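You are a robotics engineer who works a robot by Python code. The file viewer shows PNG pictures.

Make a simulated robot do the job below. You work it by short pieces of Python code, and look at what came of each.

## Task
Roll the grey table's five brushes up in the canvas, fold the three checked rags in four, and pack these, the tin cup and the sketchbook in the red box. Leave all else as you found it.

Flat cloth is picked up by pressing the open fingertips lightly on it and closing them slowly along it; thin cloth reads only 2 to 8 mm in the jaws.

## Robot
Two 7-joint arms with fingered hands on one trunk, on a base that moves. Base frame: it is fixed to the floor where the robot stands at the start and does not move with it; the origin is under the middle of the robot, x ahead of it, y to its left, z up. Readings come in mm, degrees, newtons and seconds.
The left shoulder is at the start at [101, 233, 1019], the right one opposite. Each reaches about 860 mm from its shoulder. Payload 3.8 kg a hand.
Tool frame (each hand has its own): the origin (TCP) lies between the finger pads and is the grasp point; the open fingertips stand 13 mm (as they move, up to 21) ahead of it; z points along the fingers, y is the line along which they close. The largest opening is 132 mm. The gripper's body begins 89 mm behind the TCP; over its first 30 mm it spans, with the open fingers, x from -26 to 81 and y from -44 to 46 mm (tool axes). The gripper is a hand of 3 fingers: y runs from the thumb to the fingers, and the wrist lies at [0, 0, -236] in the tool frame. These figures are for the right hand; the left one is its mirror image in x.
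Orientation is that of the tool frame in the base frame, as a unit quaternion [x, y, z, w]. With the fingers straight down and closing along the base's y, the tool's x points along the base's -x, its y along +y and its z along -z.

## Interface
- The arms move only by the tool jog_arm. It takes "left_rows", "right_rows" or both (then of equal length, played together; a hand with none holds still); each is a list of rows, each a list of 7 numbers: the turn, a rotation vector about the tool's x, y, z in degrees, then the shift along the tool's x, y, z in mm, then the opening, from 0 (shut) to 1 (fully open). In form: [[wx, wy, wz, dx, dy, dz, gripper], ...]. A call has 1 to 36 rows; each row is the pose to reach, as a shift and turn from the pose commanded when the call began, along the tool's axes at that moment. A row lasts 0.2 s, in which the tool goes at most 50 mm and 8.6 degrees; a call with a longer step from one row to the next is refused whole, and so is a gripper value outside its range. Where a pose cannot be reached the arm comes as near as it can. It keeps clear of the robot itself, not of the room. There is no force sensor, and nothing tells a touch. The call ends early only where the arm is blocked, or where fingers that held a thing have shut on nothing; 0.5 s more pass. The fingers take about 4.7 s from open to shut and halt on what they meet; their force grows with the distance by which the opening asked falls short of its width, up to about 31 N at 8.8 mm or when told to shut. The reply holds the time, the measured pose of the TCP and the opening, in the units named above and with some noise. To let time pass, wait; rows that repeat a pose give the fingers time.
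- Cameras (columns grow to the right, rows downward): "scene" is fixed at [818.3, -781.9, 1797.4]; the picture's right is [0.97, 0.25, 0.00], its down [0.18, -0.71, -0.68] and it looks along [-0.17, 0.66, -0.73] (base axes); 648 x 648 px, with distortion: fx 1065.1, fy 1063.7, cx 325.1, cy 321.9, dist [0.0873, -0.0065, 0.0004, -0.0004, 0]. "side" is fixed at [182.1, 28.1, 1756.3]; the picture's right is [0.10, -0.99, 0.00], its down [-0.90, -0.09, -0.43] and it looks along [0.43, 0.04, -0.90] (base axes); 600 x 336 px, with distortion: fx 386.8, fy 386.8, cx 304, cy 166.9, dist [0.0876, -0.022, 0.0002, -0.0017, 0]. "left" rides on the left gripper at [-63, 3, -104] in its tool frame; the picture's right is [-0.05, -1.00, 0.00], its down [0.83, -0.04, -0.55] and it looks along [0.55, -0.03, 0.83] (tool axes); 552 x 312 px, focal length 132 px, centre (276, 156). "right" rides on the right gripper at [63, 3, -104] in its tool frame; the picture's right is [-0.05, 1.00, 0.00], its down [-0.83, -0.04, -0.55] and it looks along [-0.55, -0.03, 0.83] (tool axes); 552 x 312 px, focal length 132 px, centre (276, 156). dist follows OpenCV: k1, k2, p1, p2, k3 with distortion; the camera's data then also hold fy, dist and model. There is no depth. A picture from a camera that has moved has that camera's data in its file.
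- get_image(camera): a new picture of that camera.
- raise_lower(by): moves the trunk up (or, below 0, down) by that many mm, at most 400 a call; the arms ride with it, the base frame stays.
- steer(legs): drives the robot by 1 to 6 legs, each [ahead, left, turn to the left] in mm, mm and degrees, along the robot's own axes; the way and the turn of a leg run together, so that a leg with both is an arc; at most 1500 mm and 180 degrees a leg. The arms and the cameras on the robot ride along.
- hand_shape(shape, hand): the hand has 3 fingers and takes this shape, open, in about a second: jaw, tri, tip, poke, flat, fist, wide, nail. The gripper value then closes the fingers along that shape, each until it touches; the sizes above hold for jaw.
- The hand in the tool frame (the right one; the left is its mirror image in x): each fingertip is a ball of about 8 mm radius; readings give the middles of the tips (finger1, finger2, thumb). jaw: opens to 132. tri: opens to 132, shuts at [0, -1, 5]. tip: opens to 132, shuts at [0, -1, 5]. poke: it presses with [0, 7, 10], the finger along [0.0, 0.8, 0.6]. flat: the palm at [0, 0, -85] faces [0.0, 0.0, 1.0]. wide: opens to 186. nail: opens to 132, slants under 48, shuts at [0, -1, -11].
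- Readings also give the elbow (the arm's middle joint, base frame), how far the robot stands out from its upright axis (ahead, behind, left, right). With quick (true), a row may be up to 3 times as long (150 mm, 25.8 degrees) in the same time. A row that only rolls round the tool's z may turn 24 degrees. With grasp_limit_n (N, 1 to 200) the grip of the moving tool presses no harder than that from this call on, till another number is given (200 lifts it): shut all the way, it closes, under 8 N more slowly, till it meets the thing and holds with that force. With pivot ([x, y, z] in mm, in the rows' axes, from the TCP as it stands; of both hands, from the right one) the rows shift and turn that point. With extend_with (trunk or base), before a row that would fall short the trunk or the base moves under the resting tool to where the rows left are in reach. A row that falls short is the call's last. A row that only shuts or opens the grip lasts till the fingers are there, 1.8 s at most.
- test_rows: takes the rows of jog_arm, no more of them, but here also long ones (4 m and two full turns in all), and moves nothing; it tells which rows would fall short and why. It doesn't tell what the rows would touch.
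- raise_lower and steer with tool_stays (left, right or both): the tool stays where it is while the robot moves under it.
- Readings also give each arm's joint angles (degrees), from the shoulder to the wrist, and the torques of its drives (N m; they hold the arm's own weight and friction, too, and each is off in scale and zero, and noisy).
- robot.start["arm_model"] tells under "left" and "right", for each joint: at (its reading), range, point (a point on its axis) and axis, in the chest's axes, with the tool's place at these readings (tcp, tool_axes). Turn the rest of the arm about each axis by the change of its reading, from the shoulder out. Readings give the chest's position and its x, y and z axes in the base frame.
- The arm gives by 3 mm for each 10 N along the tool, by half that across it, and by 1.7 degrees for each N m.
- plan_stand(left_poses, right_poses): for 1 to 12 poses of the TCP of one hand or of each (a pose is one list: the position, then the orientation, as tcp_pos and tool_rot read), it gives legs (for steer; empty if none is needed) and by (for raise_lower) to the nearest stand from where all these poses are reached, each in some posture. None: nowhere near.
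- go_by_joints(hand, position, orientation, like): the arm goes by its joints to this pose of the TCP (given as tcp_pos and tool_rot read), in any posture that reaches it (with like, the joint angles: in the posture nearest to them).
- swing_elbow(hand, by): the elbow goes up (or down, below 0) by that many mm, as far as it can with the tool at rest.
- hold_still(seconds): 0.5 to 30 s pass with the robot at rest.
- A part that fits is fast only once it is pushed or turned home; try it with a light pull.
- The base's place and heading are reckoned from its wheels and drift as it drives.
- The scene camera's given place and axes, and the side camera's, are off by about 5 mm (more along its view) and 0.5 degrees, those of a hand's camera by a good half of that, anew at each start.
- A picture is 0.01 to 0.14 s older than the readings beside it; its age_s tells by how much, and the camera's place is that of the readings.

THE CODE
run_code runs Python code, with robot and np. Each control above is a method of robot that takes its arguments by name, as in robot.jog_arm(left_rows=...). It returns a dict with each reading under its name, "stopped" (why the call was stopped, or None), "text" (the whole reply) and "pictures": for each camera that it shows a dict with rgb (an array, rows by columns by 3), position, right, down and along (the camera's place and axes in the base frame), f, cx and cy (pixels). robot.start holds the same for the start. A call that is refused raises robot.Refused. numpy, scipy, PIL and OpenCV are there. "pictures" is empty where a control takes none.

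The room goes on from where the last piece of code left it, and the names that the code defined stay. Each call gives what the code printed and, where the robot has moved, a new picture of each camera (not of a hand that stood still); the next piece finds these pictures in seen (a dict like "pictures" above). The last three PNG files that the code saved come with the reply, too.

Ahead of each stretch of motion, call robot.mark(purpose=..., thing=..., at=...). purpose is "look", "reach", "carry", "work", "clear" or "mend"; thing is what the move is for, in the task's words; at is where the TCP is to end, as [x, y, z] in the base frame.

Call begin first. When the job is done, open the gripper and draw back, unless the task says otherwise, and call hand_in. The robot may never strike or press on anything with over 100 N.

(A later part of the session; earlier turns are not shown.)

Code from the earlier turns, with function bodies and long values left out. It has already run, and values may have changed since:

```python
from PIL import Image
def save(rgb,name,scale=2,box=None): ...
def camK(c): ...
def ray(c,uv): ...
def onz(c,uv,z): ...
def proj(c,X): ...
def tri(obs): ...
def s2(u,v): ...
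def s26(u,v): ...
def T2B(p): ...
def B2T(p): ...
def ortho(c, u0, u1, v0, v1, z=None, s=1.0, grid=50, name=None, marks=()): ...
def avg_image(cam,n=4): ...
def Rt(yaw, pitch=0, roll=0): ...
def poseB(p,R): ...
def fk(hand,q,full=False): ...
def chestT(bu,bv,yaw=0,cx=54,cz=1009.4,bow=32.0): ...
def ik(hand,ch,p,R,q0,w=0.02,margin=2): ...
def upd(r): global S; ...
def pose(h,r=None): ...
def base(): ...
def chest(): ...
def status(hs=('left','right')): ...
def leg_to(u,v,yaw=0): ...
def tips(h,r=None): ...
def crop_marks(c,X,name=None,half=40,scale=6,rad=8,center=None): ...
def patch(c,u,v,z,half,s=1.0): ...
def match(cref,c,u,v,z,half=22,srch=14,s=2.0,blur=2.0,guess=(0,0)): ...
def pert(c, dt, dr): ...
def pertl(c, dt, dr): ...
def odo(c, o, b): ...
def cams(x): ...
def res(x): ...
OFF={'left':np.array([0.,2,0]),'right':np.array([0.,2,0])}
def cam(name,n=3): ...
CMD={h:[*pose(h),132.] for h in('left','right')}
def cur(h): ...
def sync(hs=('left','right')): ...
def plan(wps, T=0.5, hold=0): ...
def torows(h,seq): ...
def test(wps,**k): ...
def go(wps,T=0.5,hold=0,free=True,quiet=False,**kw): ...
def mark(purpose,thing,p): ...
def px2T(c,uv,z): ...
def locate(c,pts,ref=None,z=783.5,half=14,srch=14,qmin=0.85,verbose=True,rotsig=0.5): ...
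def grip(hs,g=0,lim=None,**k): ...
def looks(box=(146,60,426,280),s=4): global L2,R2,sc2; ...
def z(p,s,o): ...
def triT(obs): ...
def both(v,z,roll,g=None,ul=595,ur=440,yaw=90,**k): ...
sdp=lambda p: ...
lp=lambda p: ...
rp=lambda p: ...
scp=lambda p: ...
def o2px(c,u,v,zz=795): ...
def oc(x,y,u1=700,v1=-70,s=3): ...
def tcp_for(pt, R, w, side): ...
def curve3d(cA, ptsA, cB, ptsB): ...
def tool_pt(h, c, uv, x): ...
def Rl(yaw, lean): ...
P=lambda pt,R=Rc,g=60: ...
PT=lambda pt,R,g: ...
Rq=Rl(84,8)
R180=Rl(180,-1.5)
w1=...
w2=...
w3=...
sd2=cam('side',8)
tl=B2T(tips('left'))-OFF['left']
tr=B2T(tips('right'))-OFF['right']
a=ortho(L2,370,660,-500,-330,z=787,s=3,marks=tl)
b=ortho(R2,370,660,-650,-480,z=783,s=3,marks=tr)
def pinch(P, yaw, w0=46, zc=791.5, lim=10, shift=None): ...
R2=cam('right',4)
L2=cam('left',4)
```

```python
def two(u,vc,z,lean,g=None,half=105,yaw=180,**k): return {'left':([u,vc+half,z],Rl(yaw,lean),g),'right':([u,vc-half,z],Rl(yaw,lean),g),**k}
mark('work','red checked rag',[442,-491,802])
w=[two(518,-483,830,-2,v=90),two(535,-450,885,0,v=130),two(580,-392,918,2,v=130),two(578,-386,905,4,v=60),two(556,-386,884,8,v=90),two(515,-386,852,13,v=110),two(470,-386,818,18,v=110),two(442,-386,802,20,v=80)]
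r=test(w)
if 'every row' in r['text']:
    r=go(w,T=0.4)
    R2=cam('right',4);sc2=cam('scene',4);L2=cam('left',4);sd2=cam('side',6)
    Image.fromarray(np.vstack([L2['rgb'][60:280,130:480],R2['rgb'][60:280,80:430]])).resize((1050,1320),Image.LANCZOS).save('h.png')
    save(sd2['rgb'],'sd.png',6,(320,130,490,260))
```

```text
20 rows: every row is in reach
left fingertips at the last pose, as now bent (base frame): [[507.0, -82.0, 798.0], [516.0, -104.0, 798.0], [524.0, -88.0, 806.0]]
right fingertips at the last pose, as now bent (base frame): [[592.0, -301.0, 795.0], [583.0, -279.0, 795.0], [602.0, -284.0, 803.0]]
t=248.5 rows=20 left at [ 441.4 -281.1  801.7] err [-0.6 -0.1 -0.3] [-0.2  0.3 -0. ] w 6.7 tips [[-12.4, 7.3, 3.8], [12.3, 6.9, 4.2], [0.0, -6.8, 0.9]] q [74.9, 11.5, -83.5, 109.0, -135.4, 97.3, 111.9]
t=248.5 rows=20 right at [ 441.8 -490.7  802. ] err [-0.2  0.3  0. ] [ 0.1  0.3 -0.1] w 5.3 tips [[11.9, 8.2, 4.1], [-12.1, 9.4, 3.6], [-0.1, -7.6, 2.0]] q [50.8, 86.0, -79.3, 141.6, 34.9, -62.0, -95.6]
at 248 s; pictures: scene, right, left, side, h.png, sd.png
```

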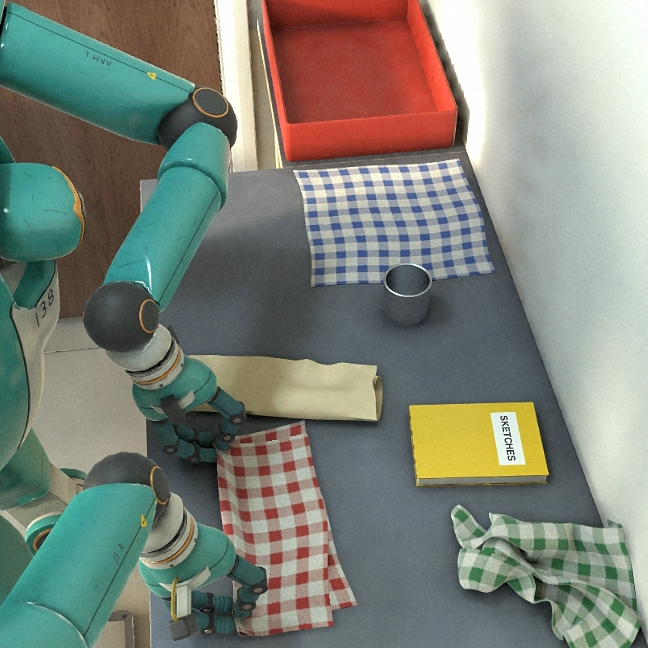

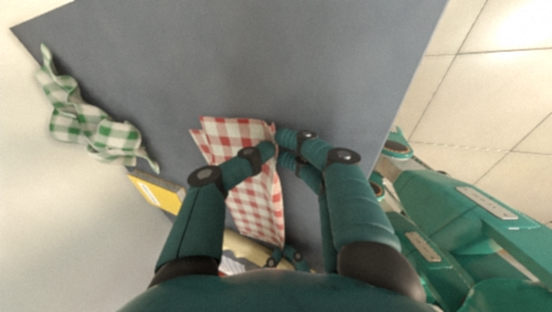

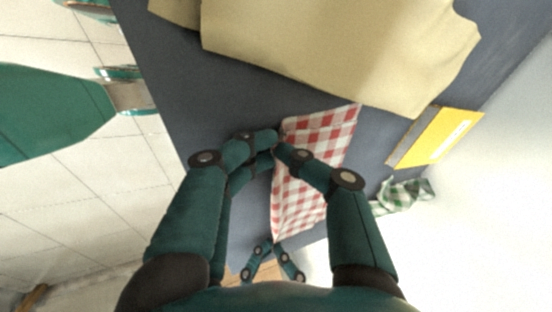

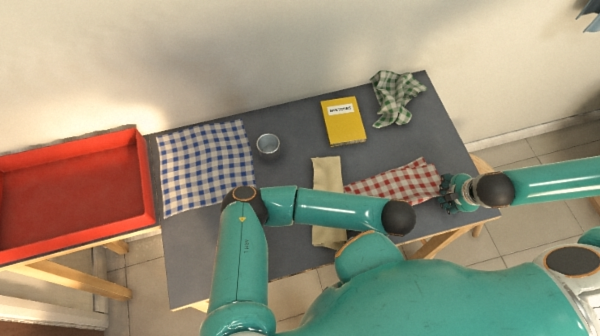

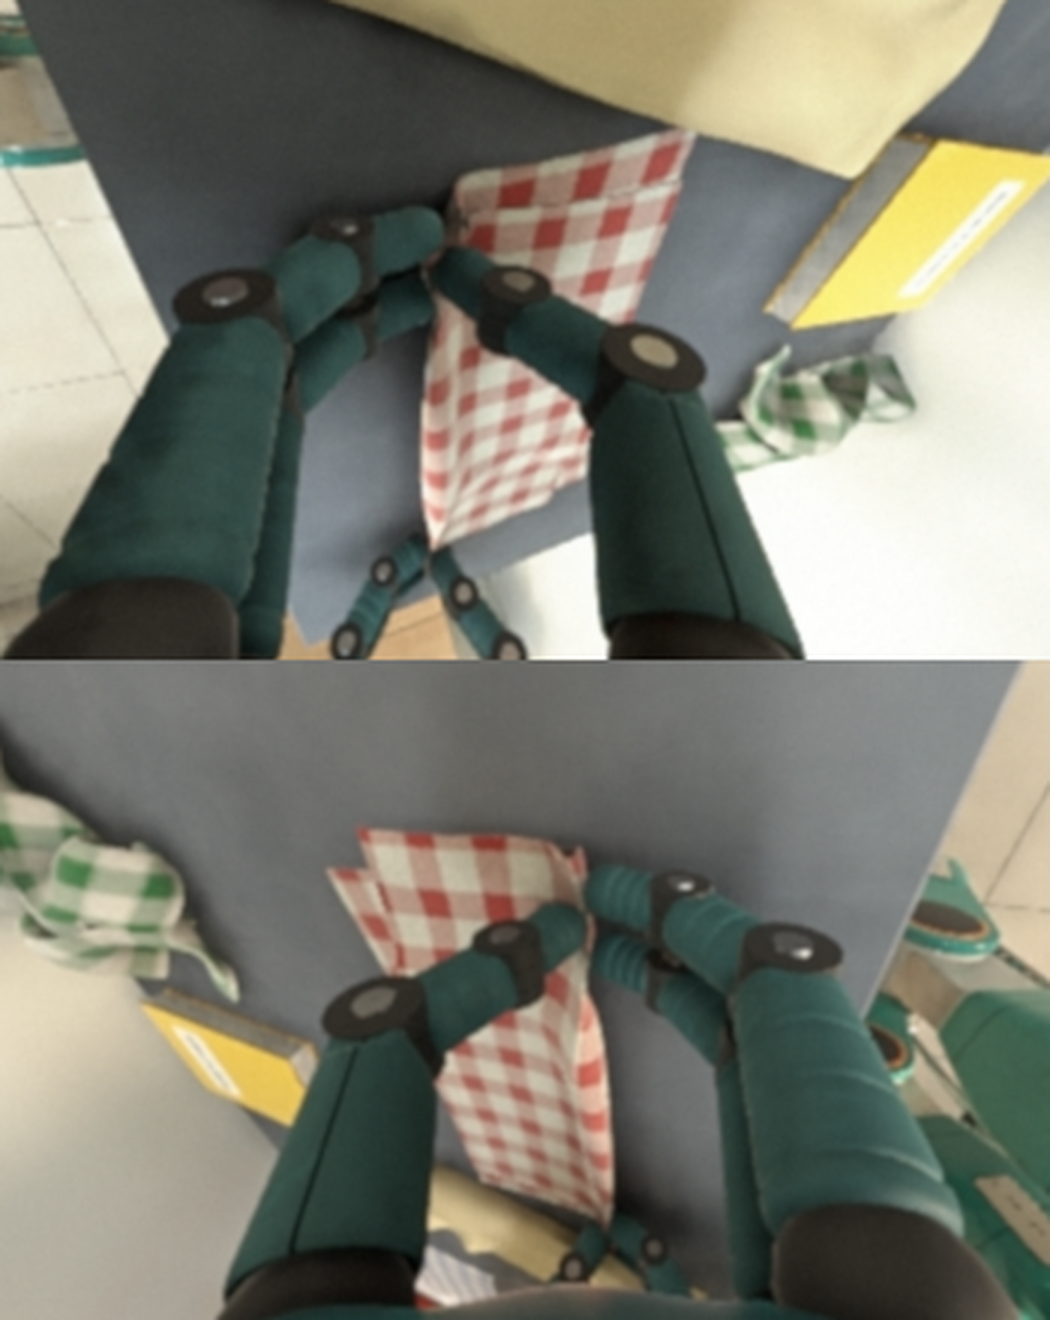

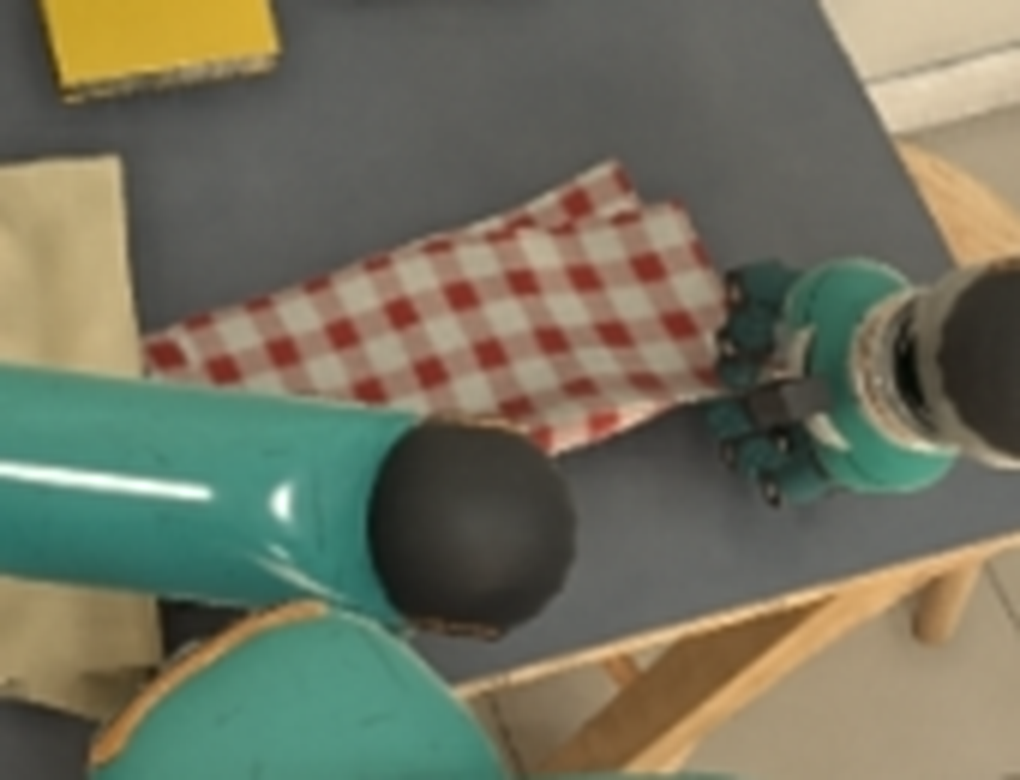

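```python
CMD['left'][2]=6;CMD['right'][2]=5
mark('clear','red checked rag',[440,-420,860])
w=[two(440,-386,802,16,24,t=0.7),two(418,-386,806,8,34,v=70),{'left':([470,-300,860],Rl(160,0),40),'right':([430,-470,850],Rl(160,0),40)},{'left':([560,-300,880],Rl(110,0),46),'right':([440,-420,850],Rl(110,-2),46)}]
r=test(w)
if 'every row' in r['text']:
    r=go(w,T=0.35)
    R2=cam('right',4);sc2=cam('scene',4);L2=cam('left',4);sd2=cam('side',6)
    a=ortho(R2,370,620,-560,-220,z=786,s=3);b=ortho(L2,370,620,-560,-220,z=790,s=3)
    Image.fromarray(np.vstack([a,b])).save('o.png')
```

```text
17 rows: every row is in reach
left fingertips at the last pose, as now bent (base frame): [[638.0, -51.0, 879.0], [620.0, -67.0, 879.0], [639.0, -69.0, 882.0]]
right fingertips at the last pose, as now bent (base frame): [[551.0, -224.0, 846.0], [568.0, -208.0, 846.0], [571.0, -228.0, 848.0]]
t=252.2 rows=16 left at [ 560.4 -299.7  880.2] err [0.4 0.3 0.2] [ 0.1 -0.2  0.1] w 43.3 tips [[-12.6, 30.1, 6.2], [11.8, 30.4, 5.8], [0.3, -30.9, 3.4]] q [89.4, 13.5, -71.3, 76.5, -101.5, 89.5, 10.5]
t=252.2 rows=16 right at [ 439.7 -420.5  850.3] err [-0.3 -0.5  0.3] [-0.3 -0.1  0.1] w 44.6 tips [[12.5, 30.9, 4.4], [-11.9, 30.1, 5.4], [-0.5, -31.3, 4.0]] q [63.1, 73.3, -68.9, 134.2, 74.6, -78.6, -35.0]
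at 252 s; pictures: scene, right, left, side, o.png
```

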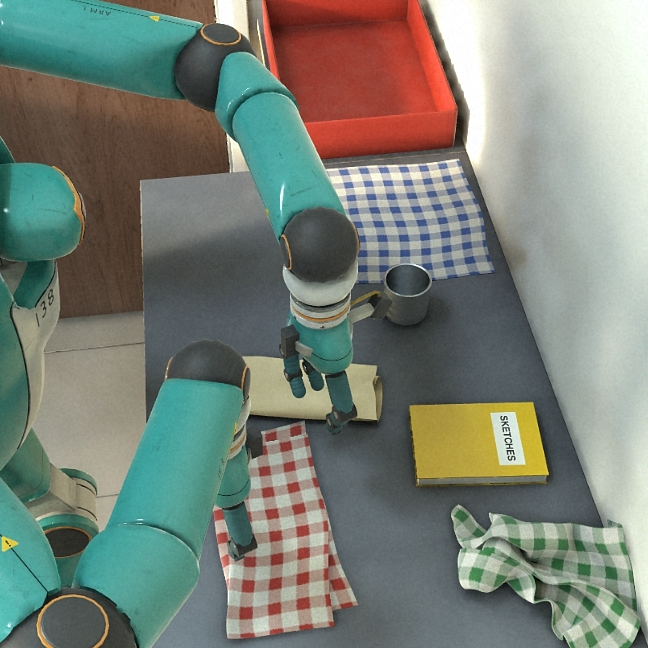

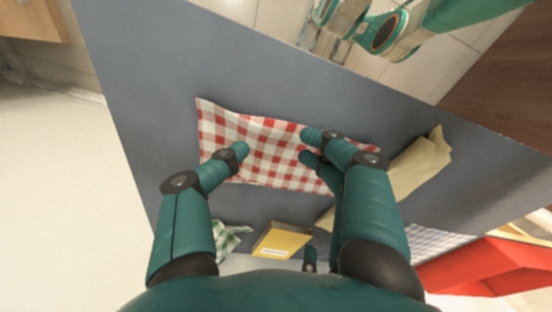

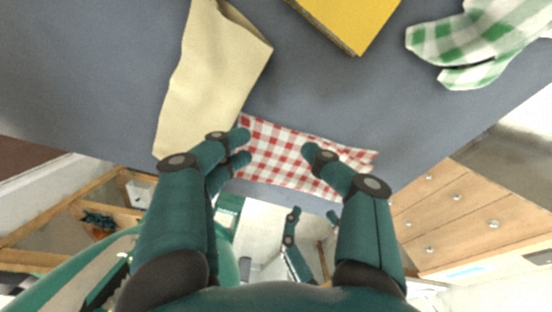

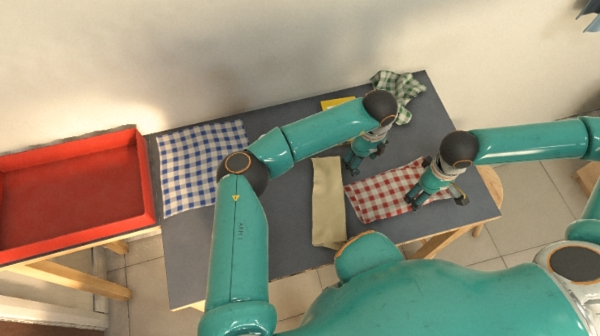

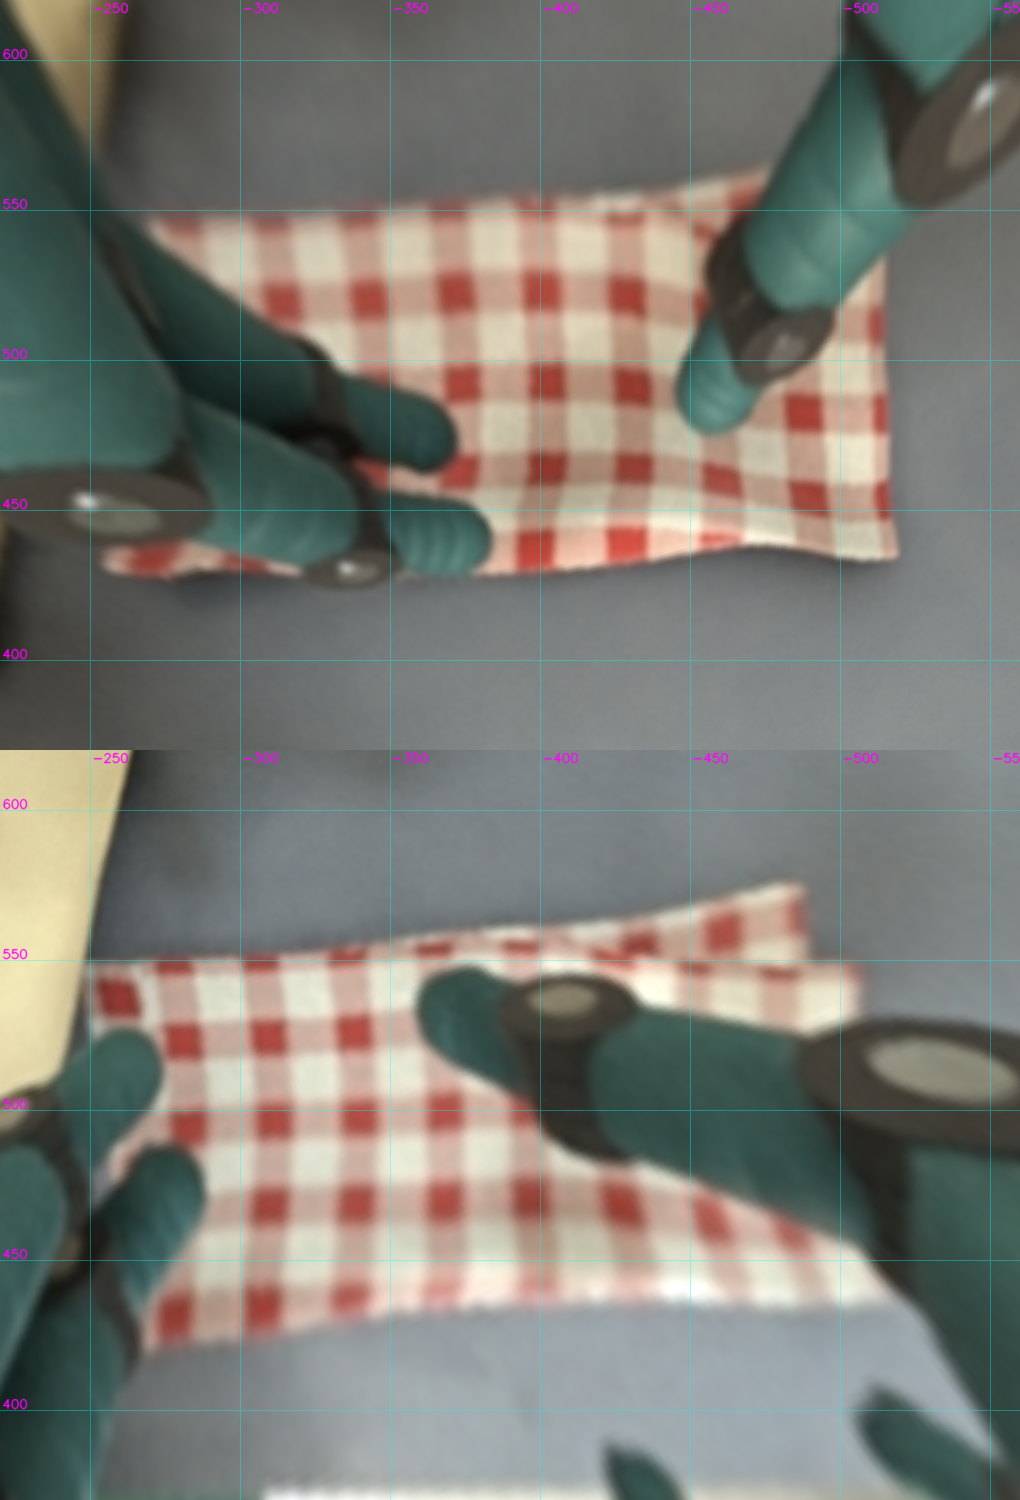

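```python
mark('reach','red checked rag',[452,-388,794])
go([{'right':([452,-388,825],Rl(92,-1.5),46)},{'right':([452,-388,803],Rl(92,-1.5),46),'v':90}],T=0.3)
mark('work','red checked rag',[452,-388,822])
r=pinch({'right':(452,-388)},92,zc=793.5)
R2=cam('right',4);save(R2['rgb'],'r0.png',4,(156,40,406,240))
```

```text
t=253.6 rows=5 right at [ 452.  -387.7  802.8] err [ 0.   0.3 -0.2] [ 0.1 -0.2  0. ] w 44.6 tips [[12.5, 30.9, 4.4], [-11.9, 30.1, 5.4], [-0.5, -31.3, 4.0]] q [61.0, 63.5, -72.4, 128.1, 66.5, -78.4, -13.9]
t=254.3 rows=3 right at [ 452.  -387.8  796.3] err [-0.   0.2  2.8] [-0.  -0.2  0. ] w 45.0 tips [[12.5, 30.9, 4.4], [-11.9, 30.1, 5.4], [-0.5, -31.3, 4.0]] q [60.4, 63.0, -72.9, 127.5, 65.5, -78.0, -14.1]
t=256.3 rows=7 right at [ 452.3 -388.2  794.2] err [ 0.3 -0.2  0.7] [-0.  -0.2  0.1] w 14.2 tips [[12.1, 12.6, 2.6], [-12.2, 10.1, 4.0], [0.2, -10.1, 1.0]] q [59.4, 64.2, -72.3, 127.3, 66.0, -75.6, -15.8]
t=257.1 rows=1 right at [ 452.4 -388.1  794.5] err [ 0.4 -0.1  1. ] [-0.  -0.2  0.1] w 9.7 tips [[12.5, 10.3, 3.7], [-11.8, 10.5, 4.1], [-0.2, -9.5, 1.7]] q [59.4, 64.2, -72.2, 127.3, 66.1, -75.6, -15.7]
at 257 s; pictures: scene, right, side, r0.png
```

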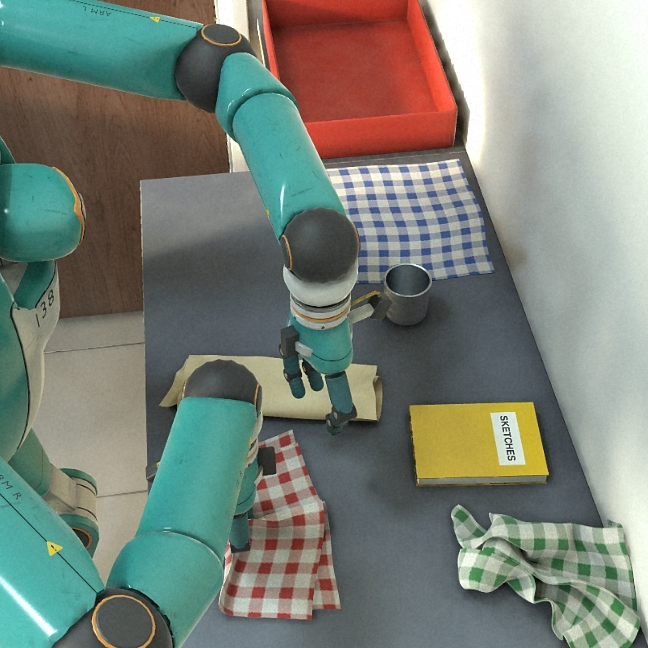

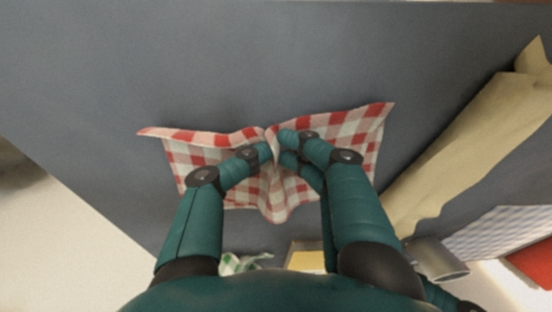

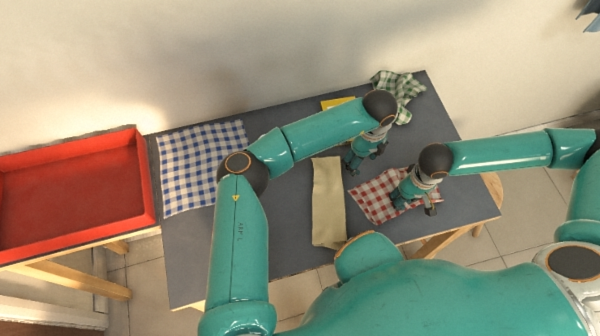

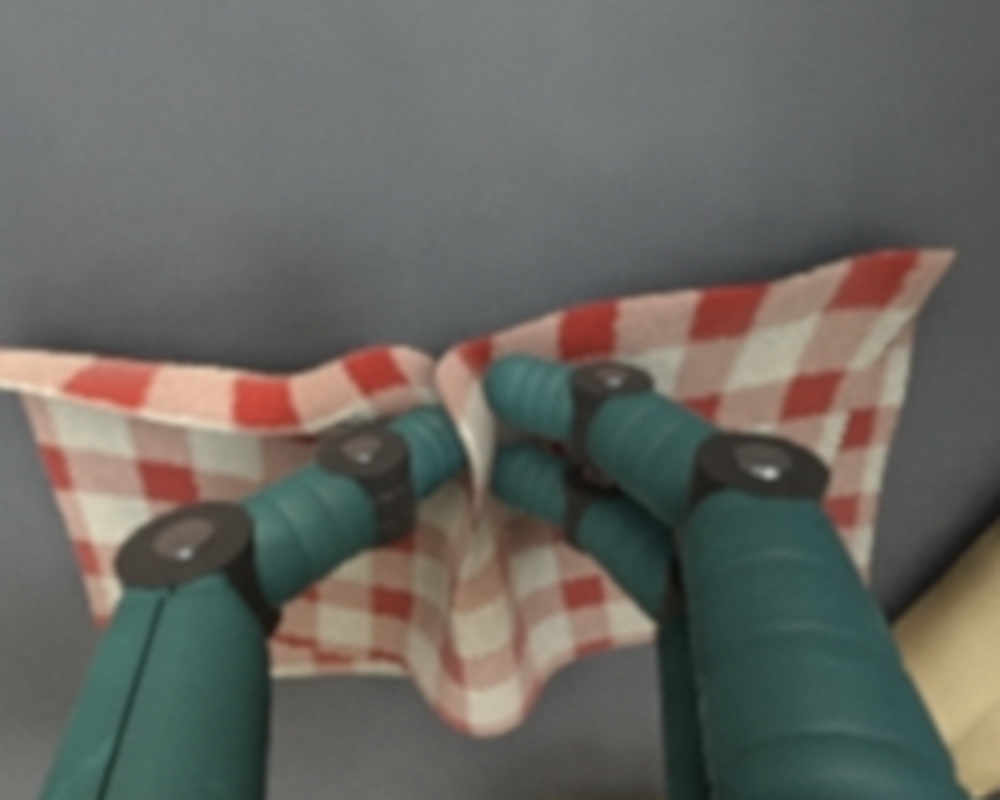

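```python
L2=cam('left',8);sc2=cam('scene',8)
save(L2['rgb'],'l.png',7,(230,100,390,230));save(sc2['rgb'],'sc.png',6,(200,420,370,630))
```

```text
at 257 s; pictures: l.png, sc.png
```

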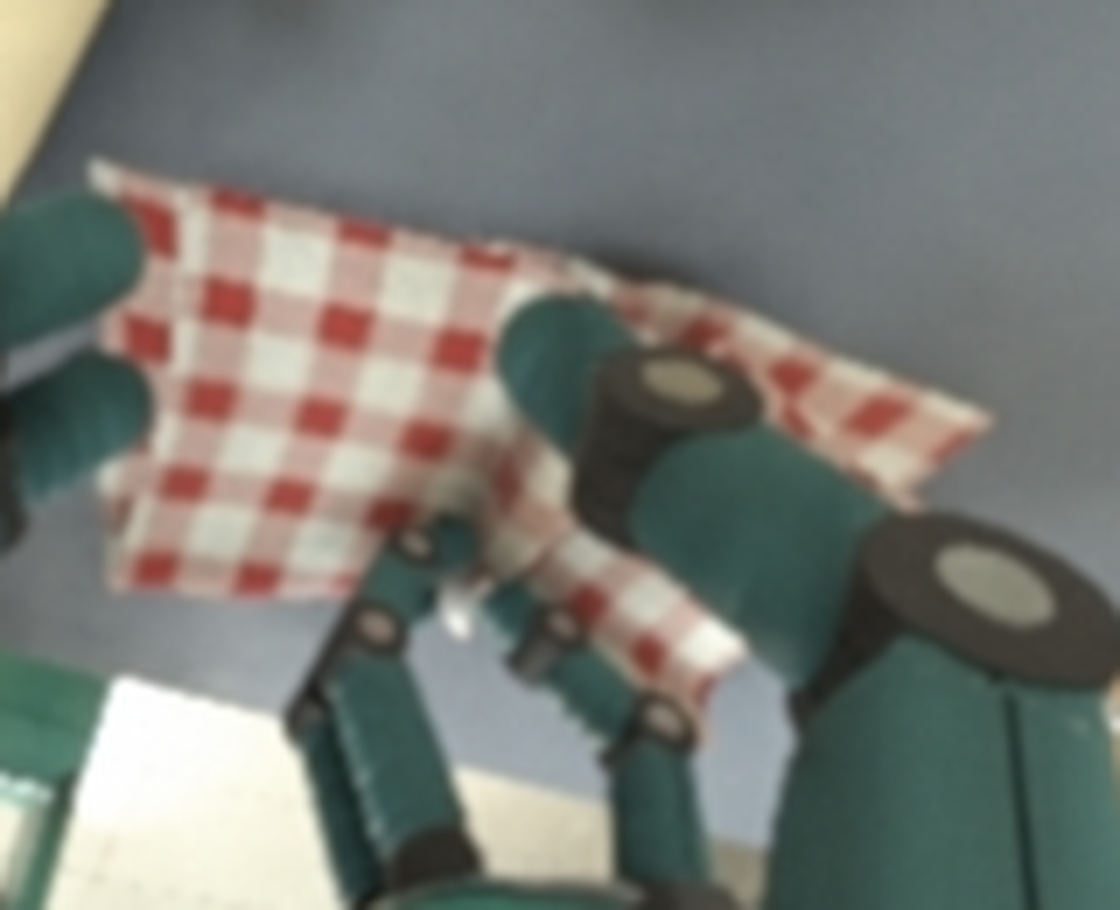

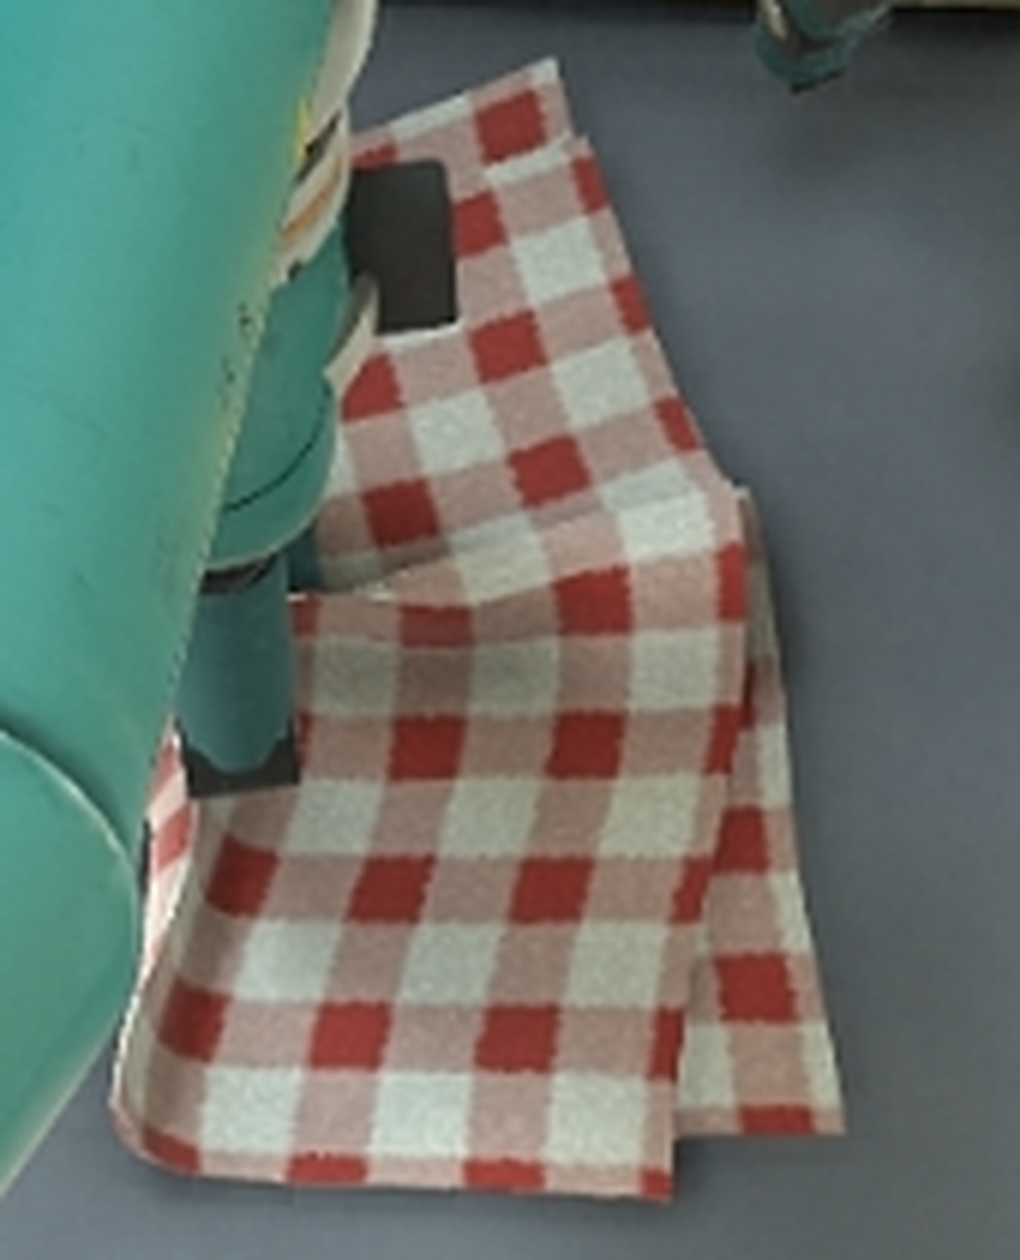

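```python
mark('reach','red checked rag',[531,-380,803])
w=[{'right':([452,-388,801],Rt(92,-12,-2),None),'left':([545,-372,850],Rl(97,-1.5),40)},{'right':([452,-388,802],Rt(92,-16,-2),None),'left':([531,-380,830],Rl(96,-1.5),36)},{'left':([531,-380,803],Rl(96,-1.5),36),'v':80}]
r=test(w)
if 'every row' in r['text']:
    r=go(w,T=0.3)
    L2=cam('left',4);save(L2['rgb'],'l.png',4,(156,40,406,240))
```

```text
7 rows: every row is in reach
left fingertips at the last pose, as now bent (base frame): [[633.0, -117.0, 801.0], [612.0, -128.0, 801.0], [651.0, -176.0, 801.0]]
right fingertips at the last pose, as now bent (base frame): [[551.0, -183.0, 795.0], [572.0, -174.0, 802.0], [569.0, -196.0, 800.0]]
t=258.9 rows=6 left at [ 530.8 -380.   803. ] err [-0.2  0.   0. ] [0.2 0.1 0. ] w 35.3 tips [[-12.3, 25.6, 6.2], [12.1, 26.2, 5.1], [0.0, -26.7, 3.8]] q [88.8, -5.4, -77.6, 53.9, -103.9, 82.4, -6.1]
t=258.9 rows=6 right at [ 452.4 -388.1  802.3] err [ 0.4 -0.1  0.3] [-0.1  0.3 -0.2] w 6.3 tips [[12.0, 9.3, 5.0], [-11.4, 9.3, 4.9], [0.2, -8.3, 2.4]] q [55.2, 65.1, -74.3, 138.7, 42.3, -79.2, -2.7]
at 259 s; pictures: scene, right, left, side, l.png
```

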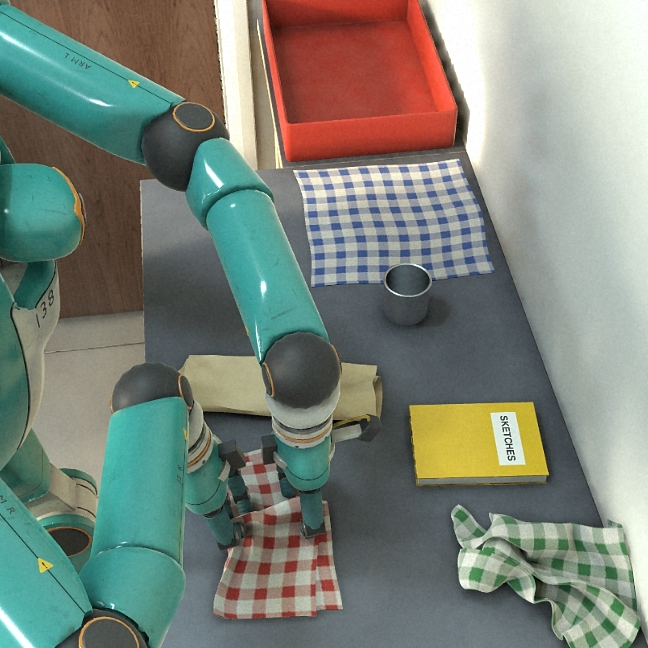

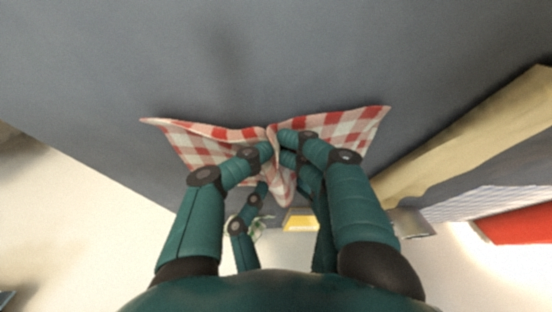

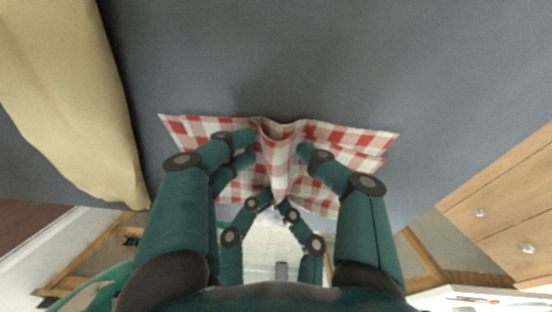

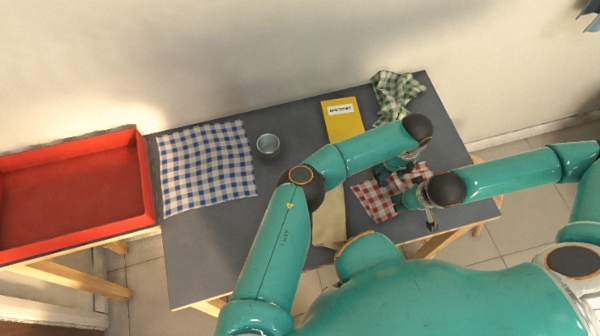

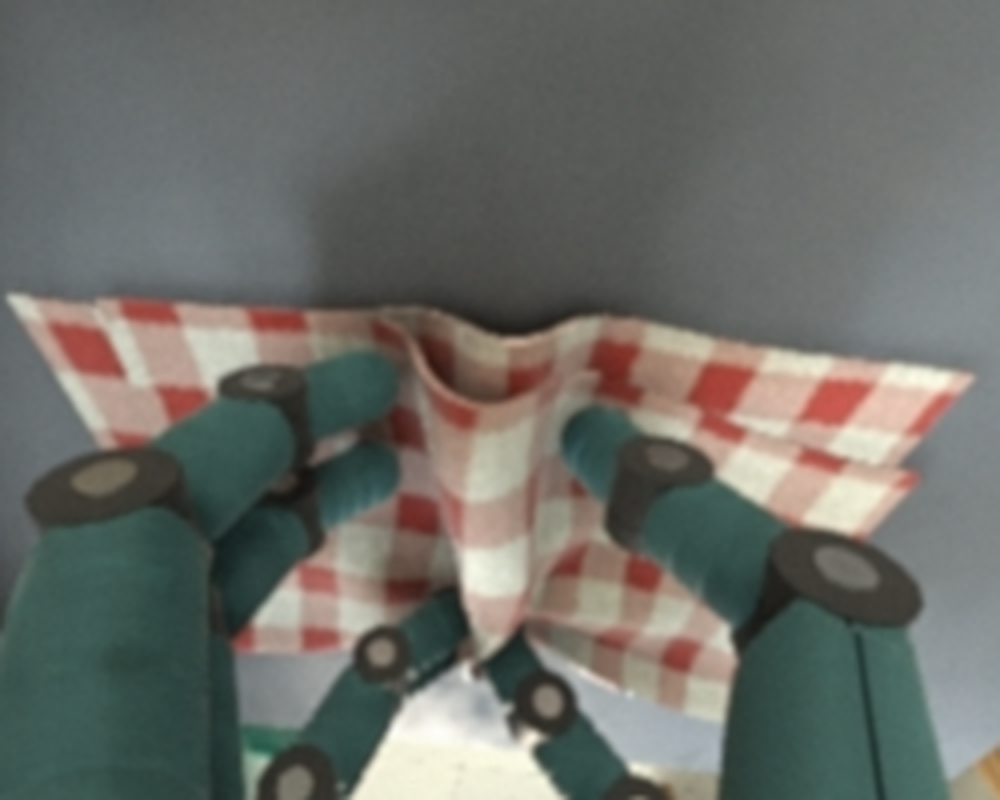

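```python
mark('work','red checked rag',[531,-380,793])
r=pinch({'left':(531,-380)},96,w0=36,zc=793)
L2=cam('left',4);save(L2['rgb'],'l.png',4,(156,40,406,240))
```

```text
t=259.9 rows=3 left at [ 531.1 -381.2  796.3] err [ 0.1 -1.2  3.3] [-0.2  0.   0. ] w 37.0 tips [[-11.6, 26.2, 5.2], [12.1, 26.2, 5.1], [-0.2, -25.3, 3.3]] q [88.2, -5.9, -78.0, 53.0, -104.2, 81.4, -6.6]
t=261.4 rows=5 left at [ 531.4 -380.3  794.8] err [ 0.4 -0.3  1.8] [-0.3 -0.1  0.1] w 15.0 tips [[-11.8, 11.7, 3.1], [12.4, 10.8, 2.7], [0.7, -9.3, 1.3]] q [88.9, -7.8, -78.4, 49.6, -103.8, 82.6, -7.7]
t=262.0 rows=1 left at [ 531.4 -380.3  795.1] err [ 0.4 -0.3  2.1] [-0.3 -0.1  0.1] w 12.0 tips [[-11.5, 11.1, 3.2], [11.9, 10.2, 3.2], [0.7, -9.3, 1.3]] q [88.9, -7.8, -78.4, 49.7, -103.8, 82.7, -7.7]
at 262 s; pictures: scene, left, side, l.png
```

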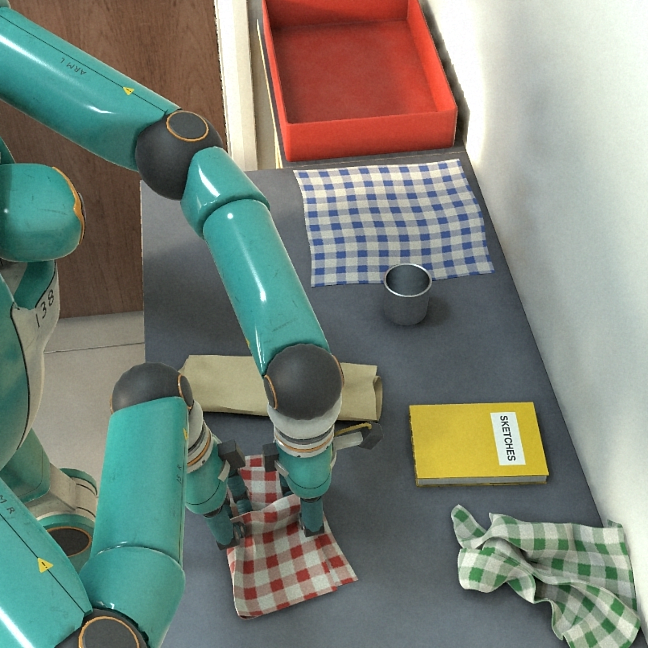

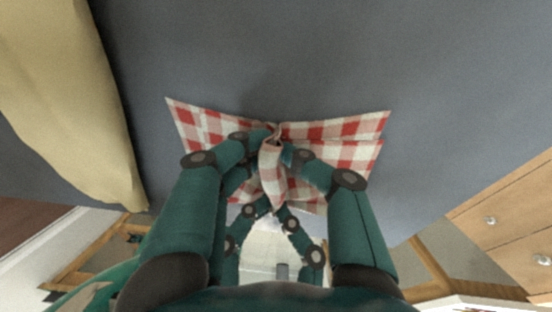

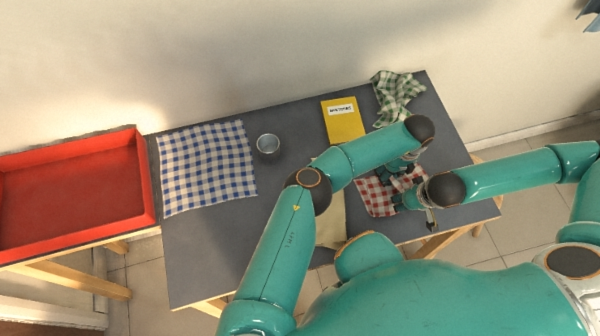

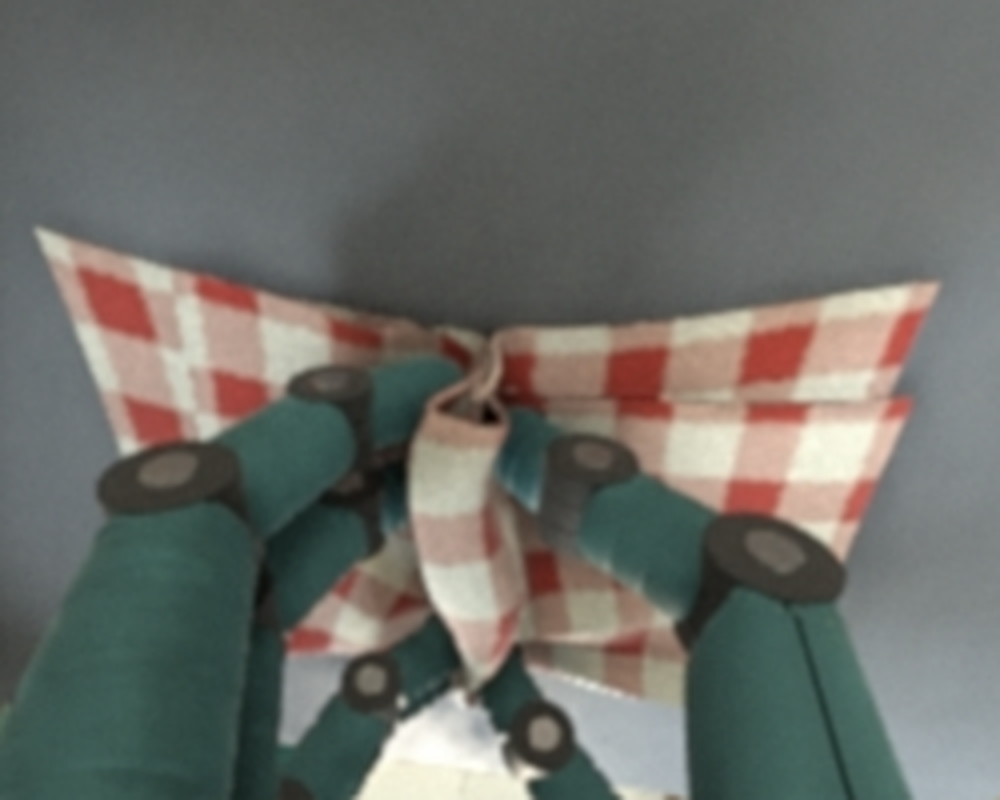

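```python
def pair(u,v,z,roll,dz=0,dv=8,g=None,pr=-16,pl=4,**k): return {'right':([u,v,z],Rt(92,pr,roll),g),'left':([u+80,v+dv,z+dz],Rt(94,pl,roll),g),**k}
mark('work','red checked rag',[445,2,805])
w=[pair(452,-388,836,-2,-8,pl=2,v=90),pair(450,-360,903,0,-10,v=140),pair(447,-270,940,0,-10,v=160),pair(445,-140,938,0,-10,v=160),pair(445,-120,912,2,-10,v=70),pair(445,-104,888,4,-9,6,v=80),pair(445,-68,852,7,-6,2,v=110),pair(445,-28,821,9,-3,-1,v=110),pair(445,2,805,10,-2,-3,v=80)]
r=test(w)
if 'every row' in r['text']:
    r=go(w,T=0.4)
    R2=cam('right',4);sc2=cam('scene',4);L2=cam('left',4);sd2=cam('side',6)
    Image.fromarray(np.vstack([L2['rgb'][60:280,130:480],R2['rgb'][60:280,80:430]])).resize((1050,1320),Image.LANCZOS).save('h.png')
```

```text
Traceback (most recent call last):
  File "code116", line 3, in <module>
    w=[pair(452,-388,836,-2,-8,pl=2,v=90),pair(450,-360,903,0,-10,v=140),pair(447,-270,940,0,-10,v=160),pair(445,-140,938,0,-10,v=160),pair(445,-120,912,2,-10,v=70),pair(445,-104,888,4,-9,6,v=80),pair(445,-68,852,7,-6,2,v=110),pair(445,-28,821,9,-3,-1,v=110),pair(445,2,805,10,-2,-3,v=80)]
       ~~~~^^^^^^^^^^^^^^^^^^^^^^^^^^^^^^
TypeError: pair() got multiple values for argument 'v'
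at 262 s; pictures: none, as the robot has not moved
```

```python
def pair(u,vv,z,roll,dz=0,dv=8,g=None,pr=-16,pl=4,**k): return {'right':([u,vv,z],Rt(92,pr,roll),g),'left':([u+80,vv+dv,z+dz],Rt(94,pl,roll),g),**k}
mark('work','red checked rag',[445,2,805])
w=[pair(452,-388,836,-2,-8,pl=2,v=90),pair(450,-360,903,0,-10,v=140),pair(447,-270,940,0,-10,v=160),pair(445,-140,938,0,-10,v=160),pair(445,-120,912,2,-10,v=70),pair(445,-104,888,4,-9,6,v=80),pair(445,-68,852,7,-6,2,v=110),pair(445,-28,821,9,-3,-1,v=110),pair(445,2,805,10,-2,-3,v=80)]
r=test(w)
if 'every row' in r['text']:
    r=go(w,T=0.4)
    R2=cam('right',4);sc2=cam('scene',4);L2=cam('left',4);sd2=cam('side',6)
    Image.fromarray(np.vstack([L2['rgb'][60:280,130:480],R2['rgb'][60:280,80:430]])).resize((1050,1320),Image.LANCZOS).save('h.png')
```

```text
25 rows: every row is in reach
left fingertips at the last pose, as now bent (base frame): [[495.0, 214.0, 799.0], [474.0, 203.0, 802.0], [493.0, 192.0, 806.0]]
right fingertips at the last pose, as now bent (base frame): [[399.0, 174.0, 795.0], [420.0, 184.0, 802.0], [416.0, 163.0, 805.0]]
t=267.7 rows=25 left at [524.7  -1.1 803.3] err [-0.3 -0.1  0.3] [-0.1 -0.1 -0.1] w 8.7 tips [[-12.2, 10.5, 4.1], [12.2, 9.3, 3.3], [0.4, -9.0, 2.3]] q [58.4, 62.9, -63.2, 110.3, -99.5, 73.9, -28.6]
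t=267.7 rows=25 right at [445.1   2.6 805.1] err [0.1 0.6 0.1] [ 0.  -0.1 -0.1] w 6.3 tips [[12.6, 10.0, 4.0], [-11.4, 9.3, 4.9], [0.2, -8.3, 2.4]] q [91.1, -14.5, -86.7, 69.1, 63.7, -91.2, 10.5]
at 268 s; pictures: scene, right, left, side, h.png
```

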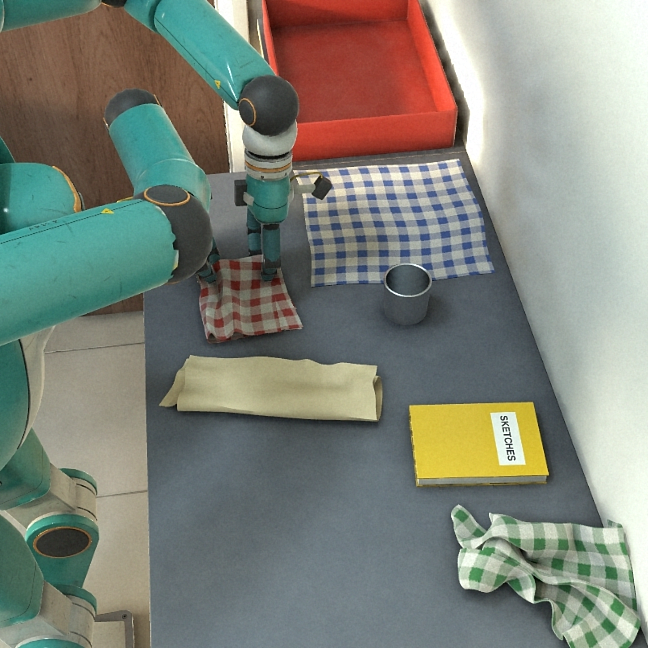

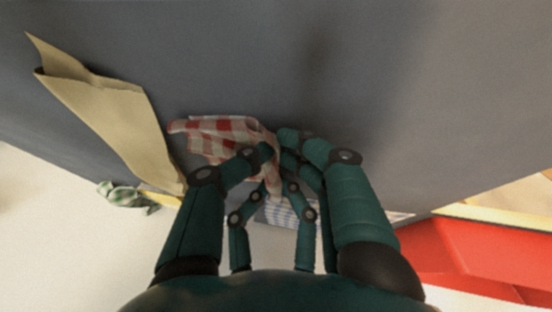

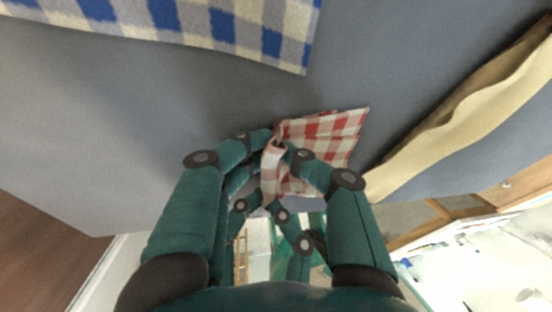

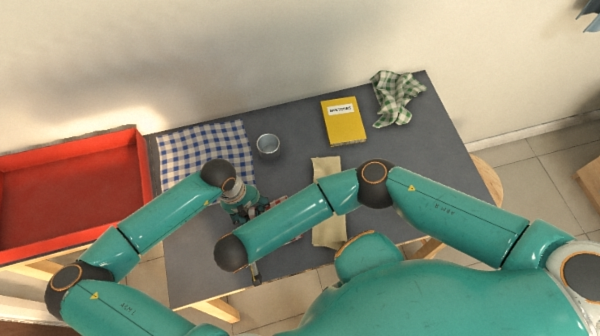

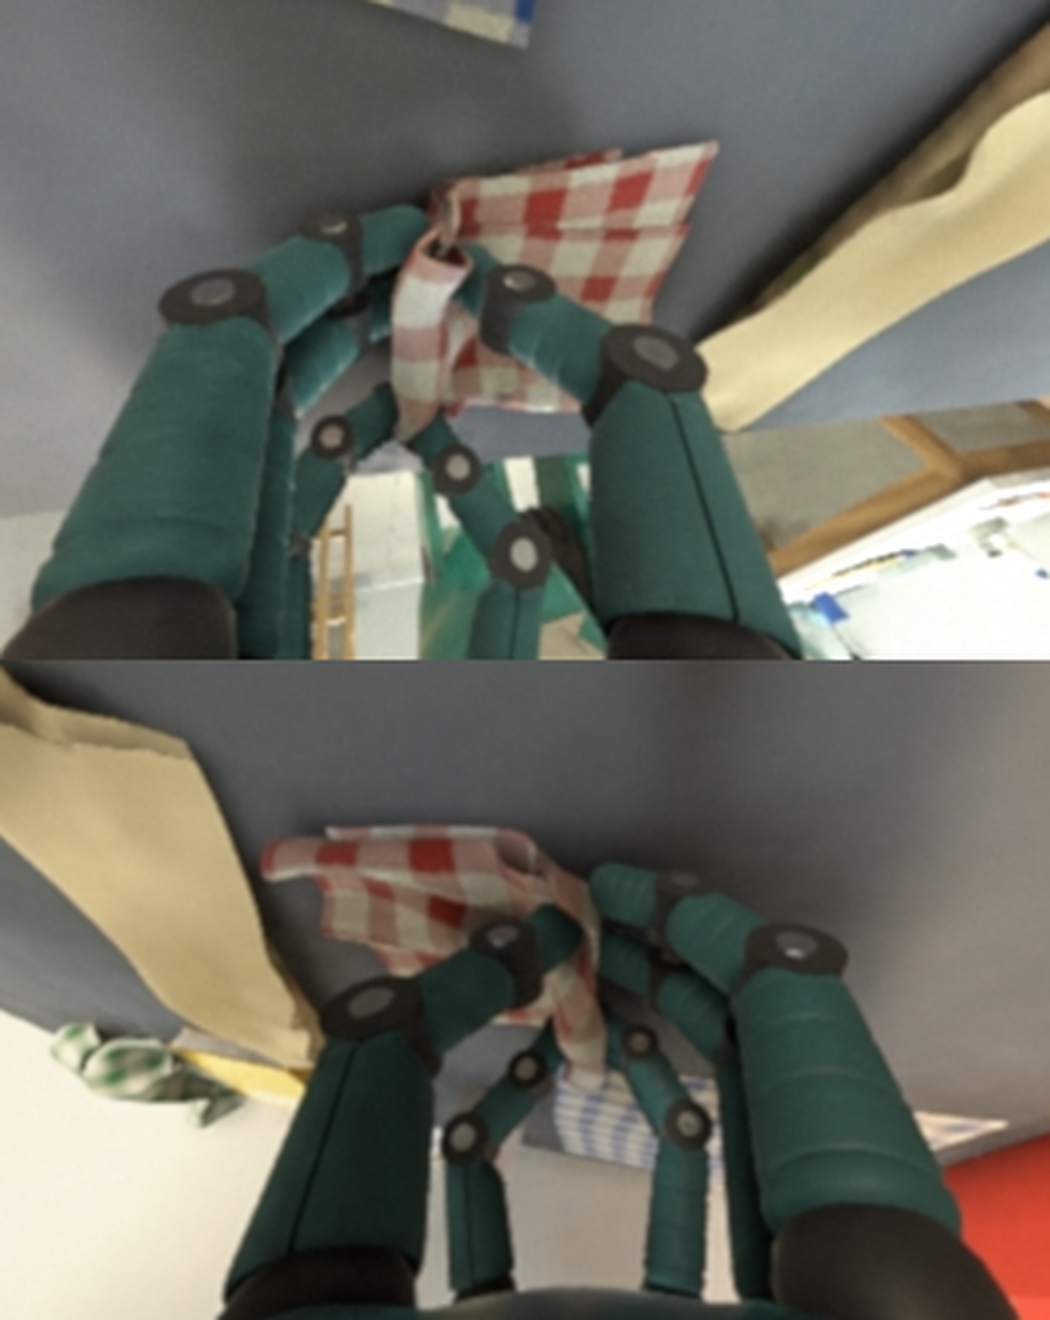

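```python
CMD['left'][2]=9;CMD['right'][2]=6
mark('clear','red checked rag',[560,20,900])
w=[{'right':([445,6,807],Rt(92,-16,8),24),'left':([525,6,805],Rt(94,4,8),28),'t':0.7},
   {'right':([443,10,830],Rt(92,-14,5),32),'left':([525,36,810],Rt(94,4,4),40),'v':70},
   {'right':([470,-100,900],Rt(92,-8,0),40),'left':([540,40,880],Rt(94,2,0),44)},
   {'right':([560,-450,930],Rt(92,0,-10),46),'left':([540,0,920],Rt(94,0,0),46)}]
r=test(w)
if 'every row' in r['text']:
    r=go(w,T=0.35)
    R2=cam('right',6);sc2=cam('scene',6);L2=cam('left',4);sd2=cam('side',6)
    ortho(sc2,380,620,-160,80,z=792,s=4,name='o.png');save(sc2['rgb'],'sc.png',5,(430,480,648,648));save(R2['rgb'],'r.png',5,(150,120,400,290))
```

```text
20 rows: every row is in reach
left fingertips at the last pose, as now bent (base frame): [[509.0, 221.0, 919.0], [488.0, 210.0, 919.0], [507.0, 199.0, 921.0]]
right fingertips at the last pose, as now bent (base frame): [[673.0, -200.0, 928.0], [695.0, -191.0, 927.0], [691.0, -212.0, 927.0]]
t=272.2 rows=19 left at [540.3  -0.3 919.9] err [ 0.3 -0.3 -0.1] [-0.  -0.1  0. ] w 44.6 tips [[-12.1, 30.6, 5.1], [12.0, 30.0, 5.2], [-0.5, -30.5, 3.9]] q [72.7, 64.1, -60.0, 116.5, -95.0, 91.0, -18.2]
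t=272.2 rows=19 right at [ 560.6 -450.   930.3] err [0.6 0.  0.3] [-0.1 -0.   0.2] w 44.5 tips [[11.5, 30.8, 6.5], [-11.5, 30.1, 5.5], [0.4, -32.1, 4.6]] q [69.2, 74.9, -58.4, 110.4, 94.8, -79.9, -43.0]
at 272 s; pictures: scene, right, left, side, o.png, sc.png, r.png
```

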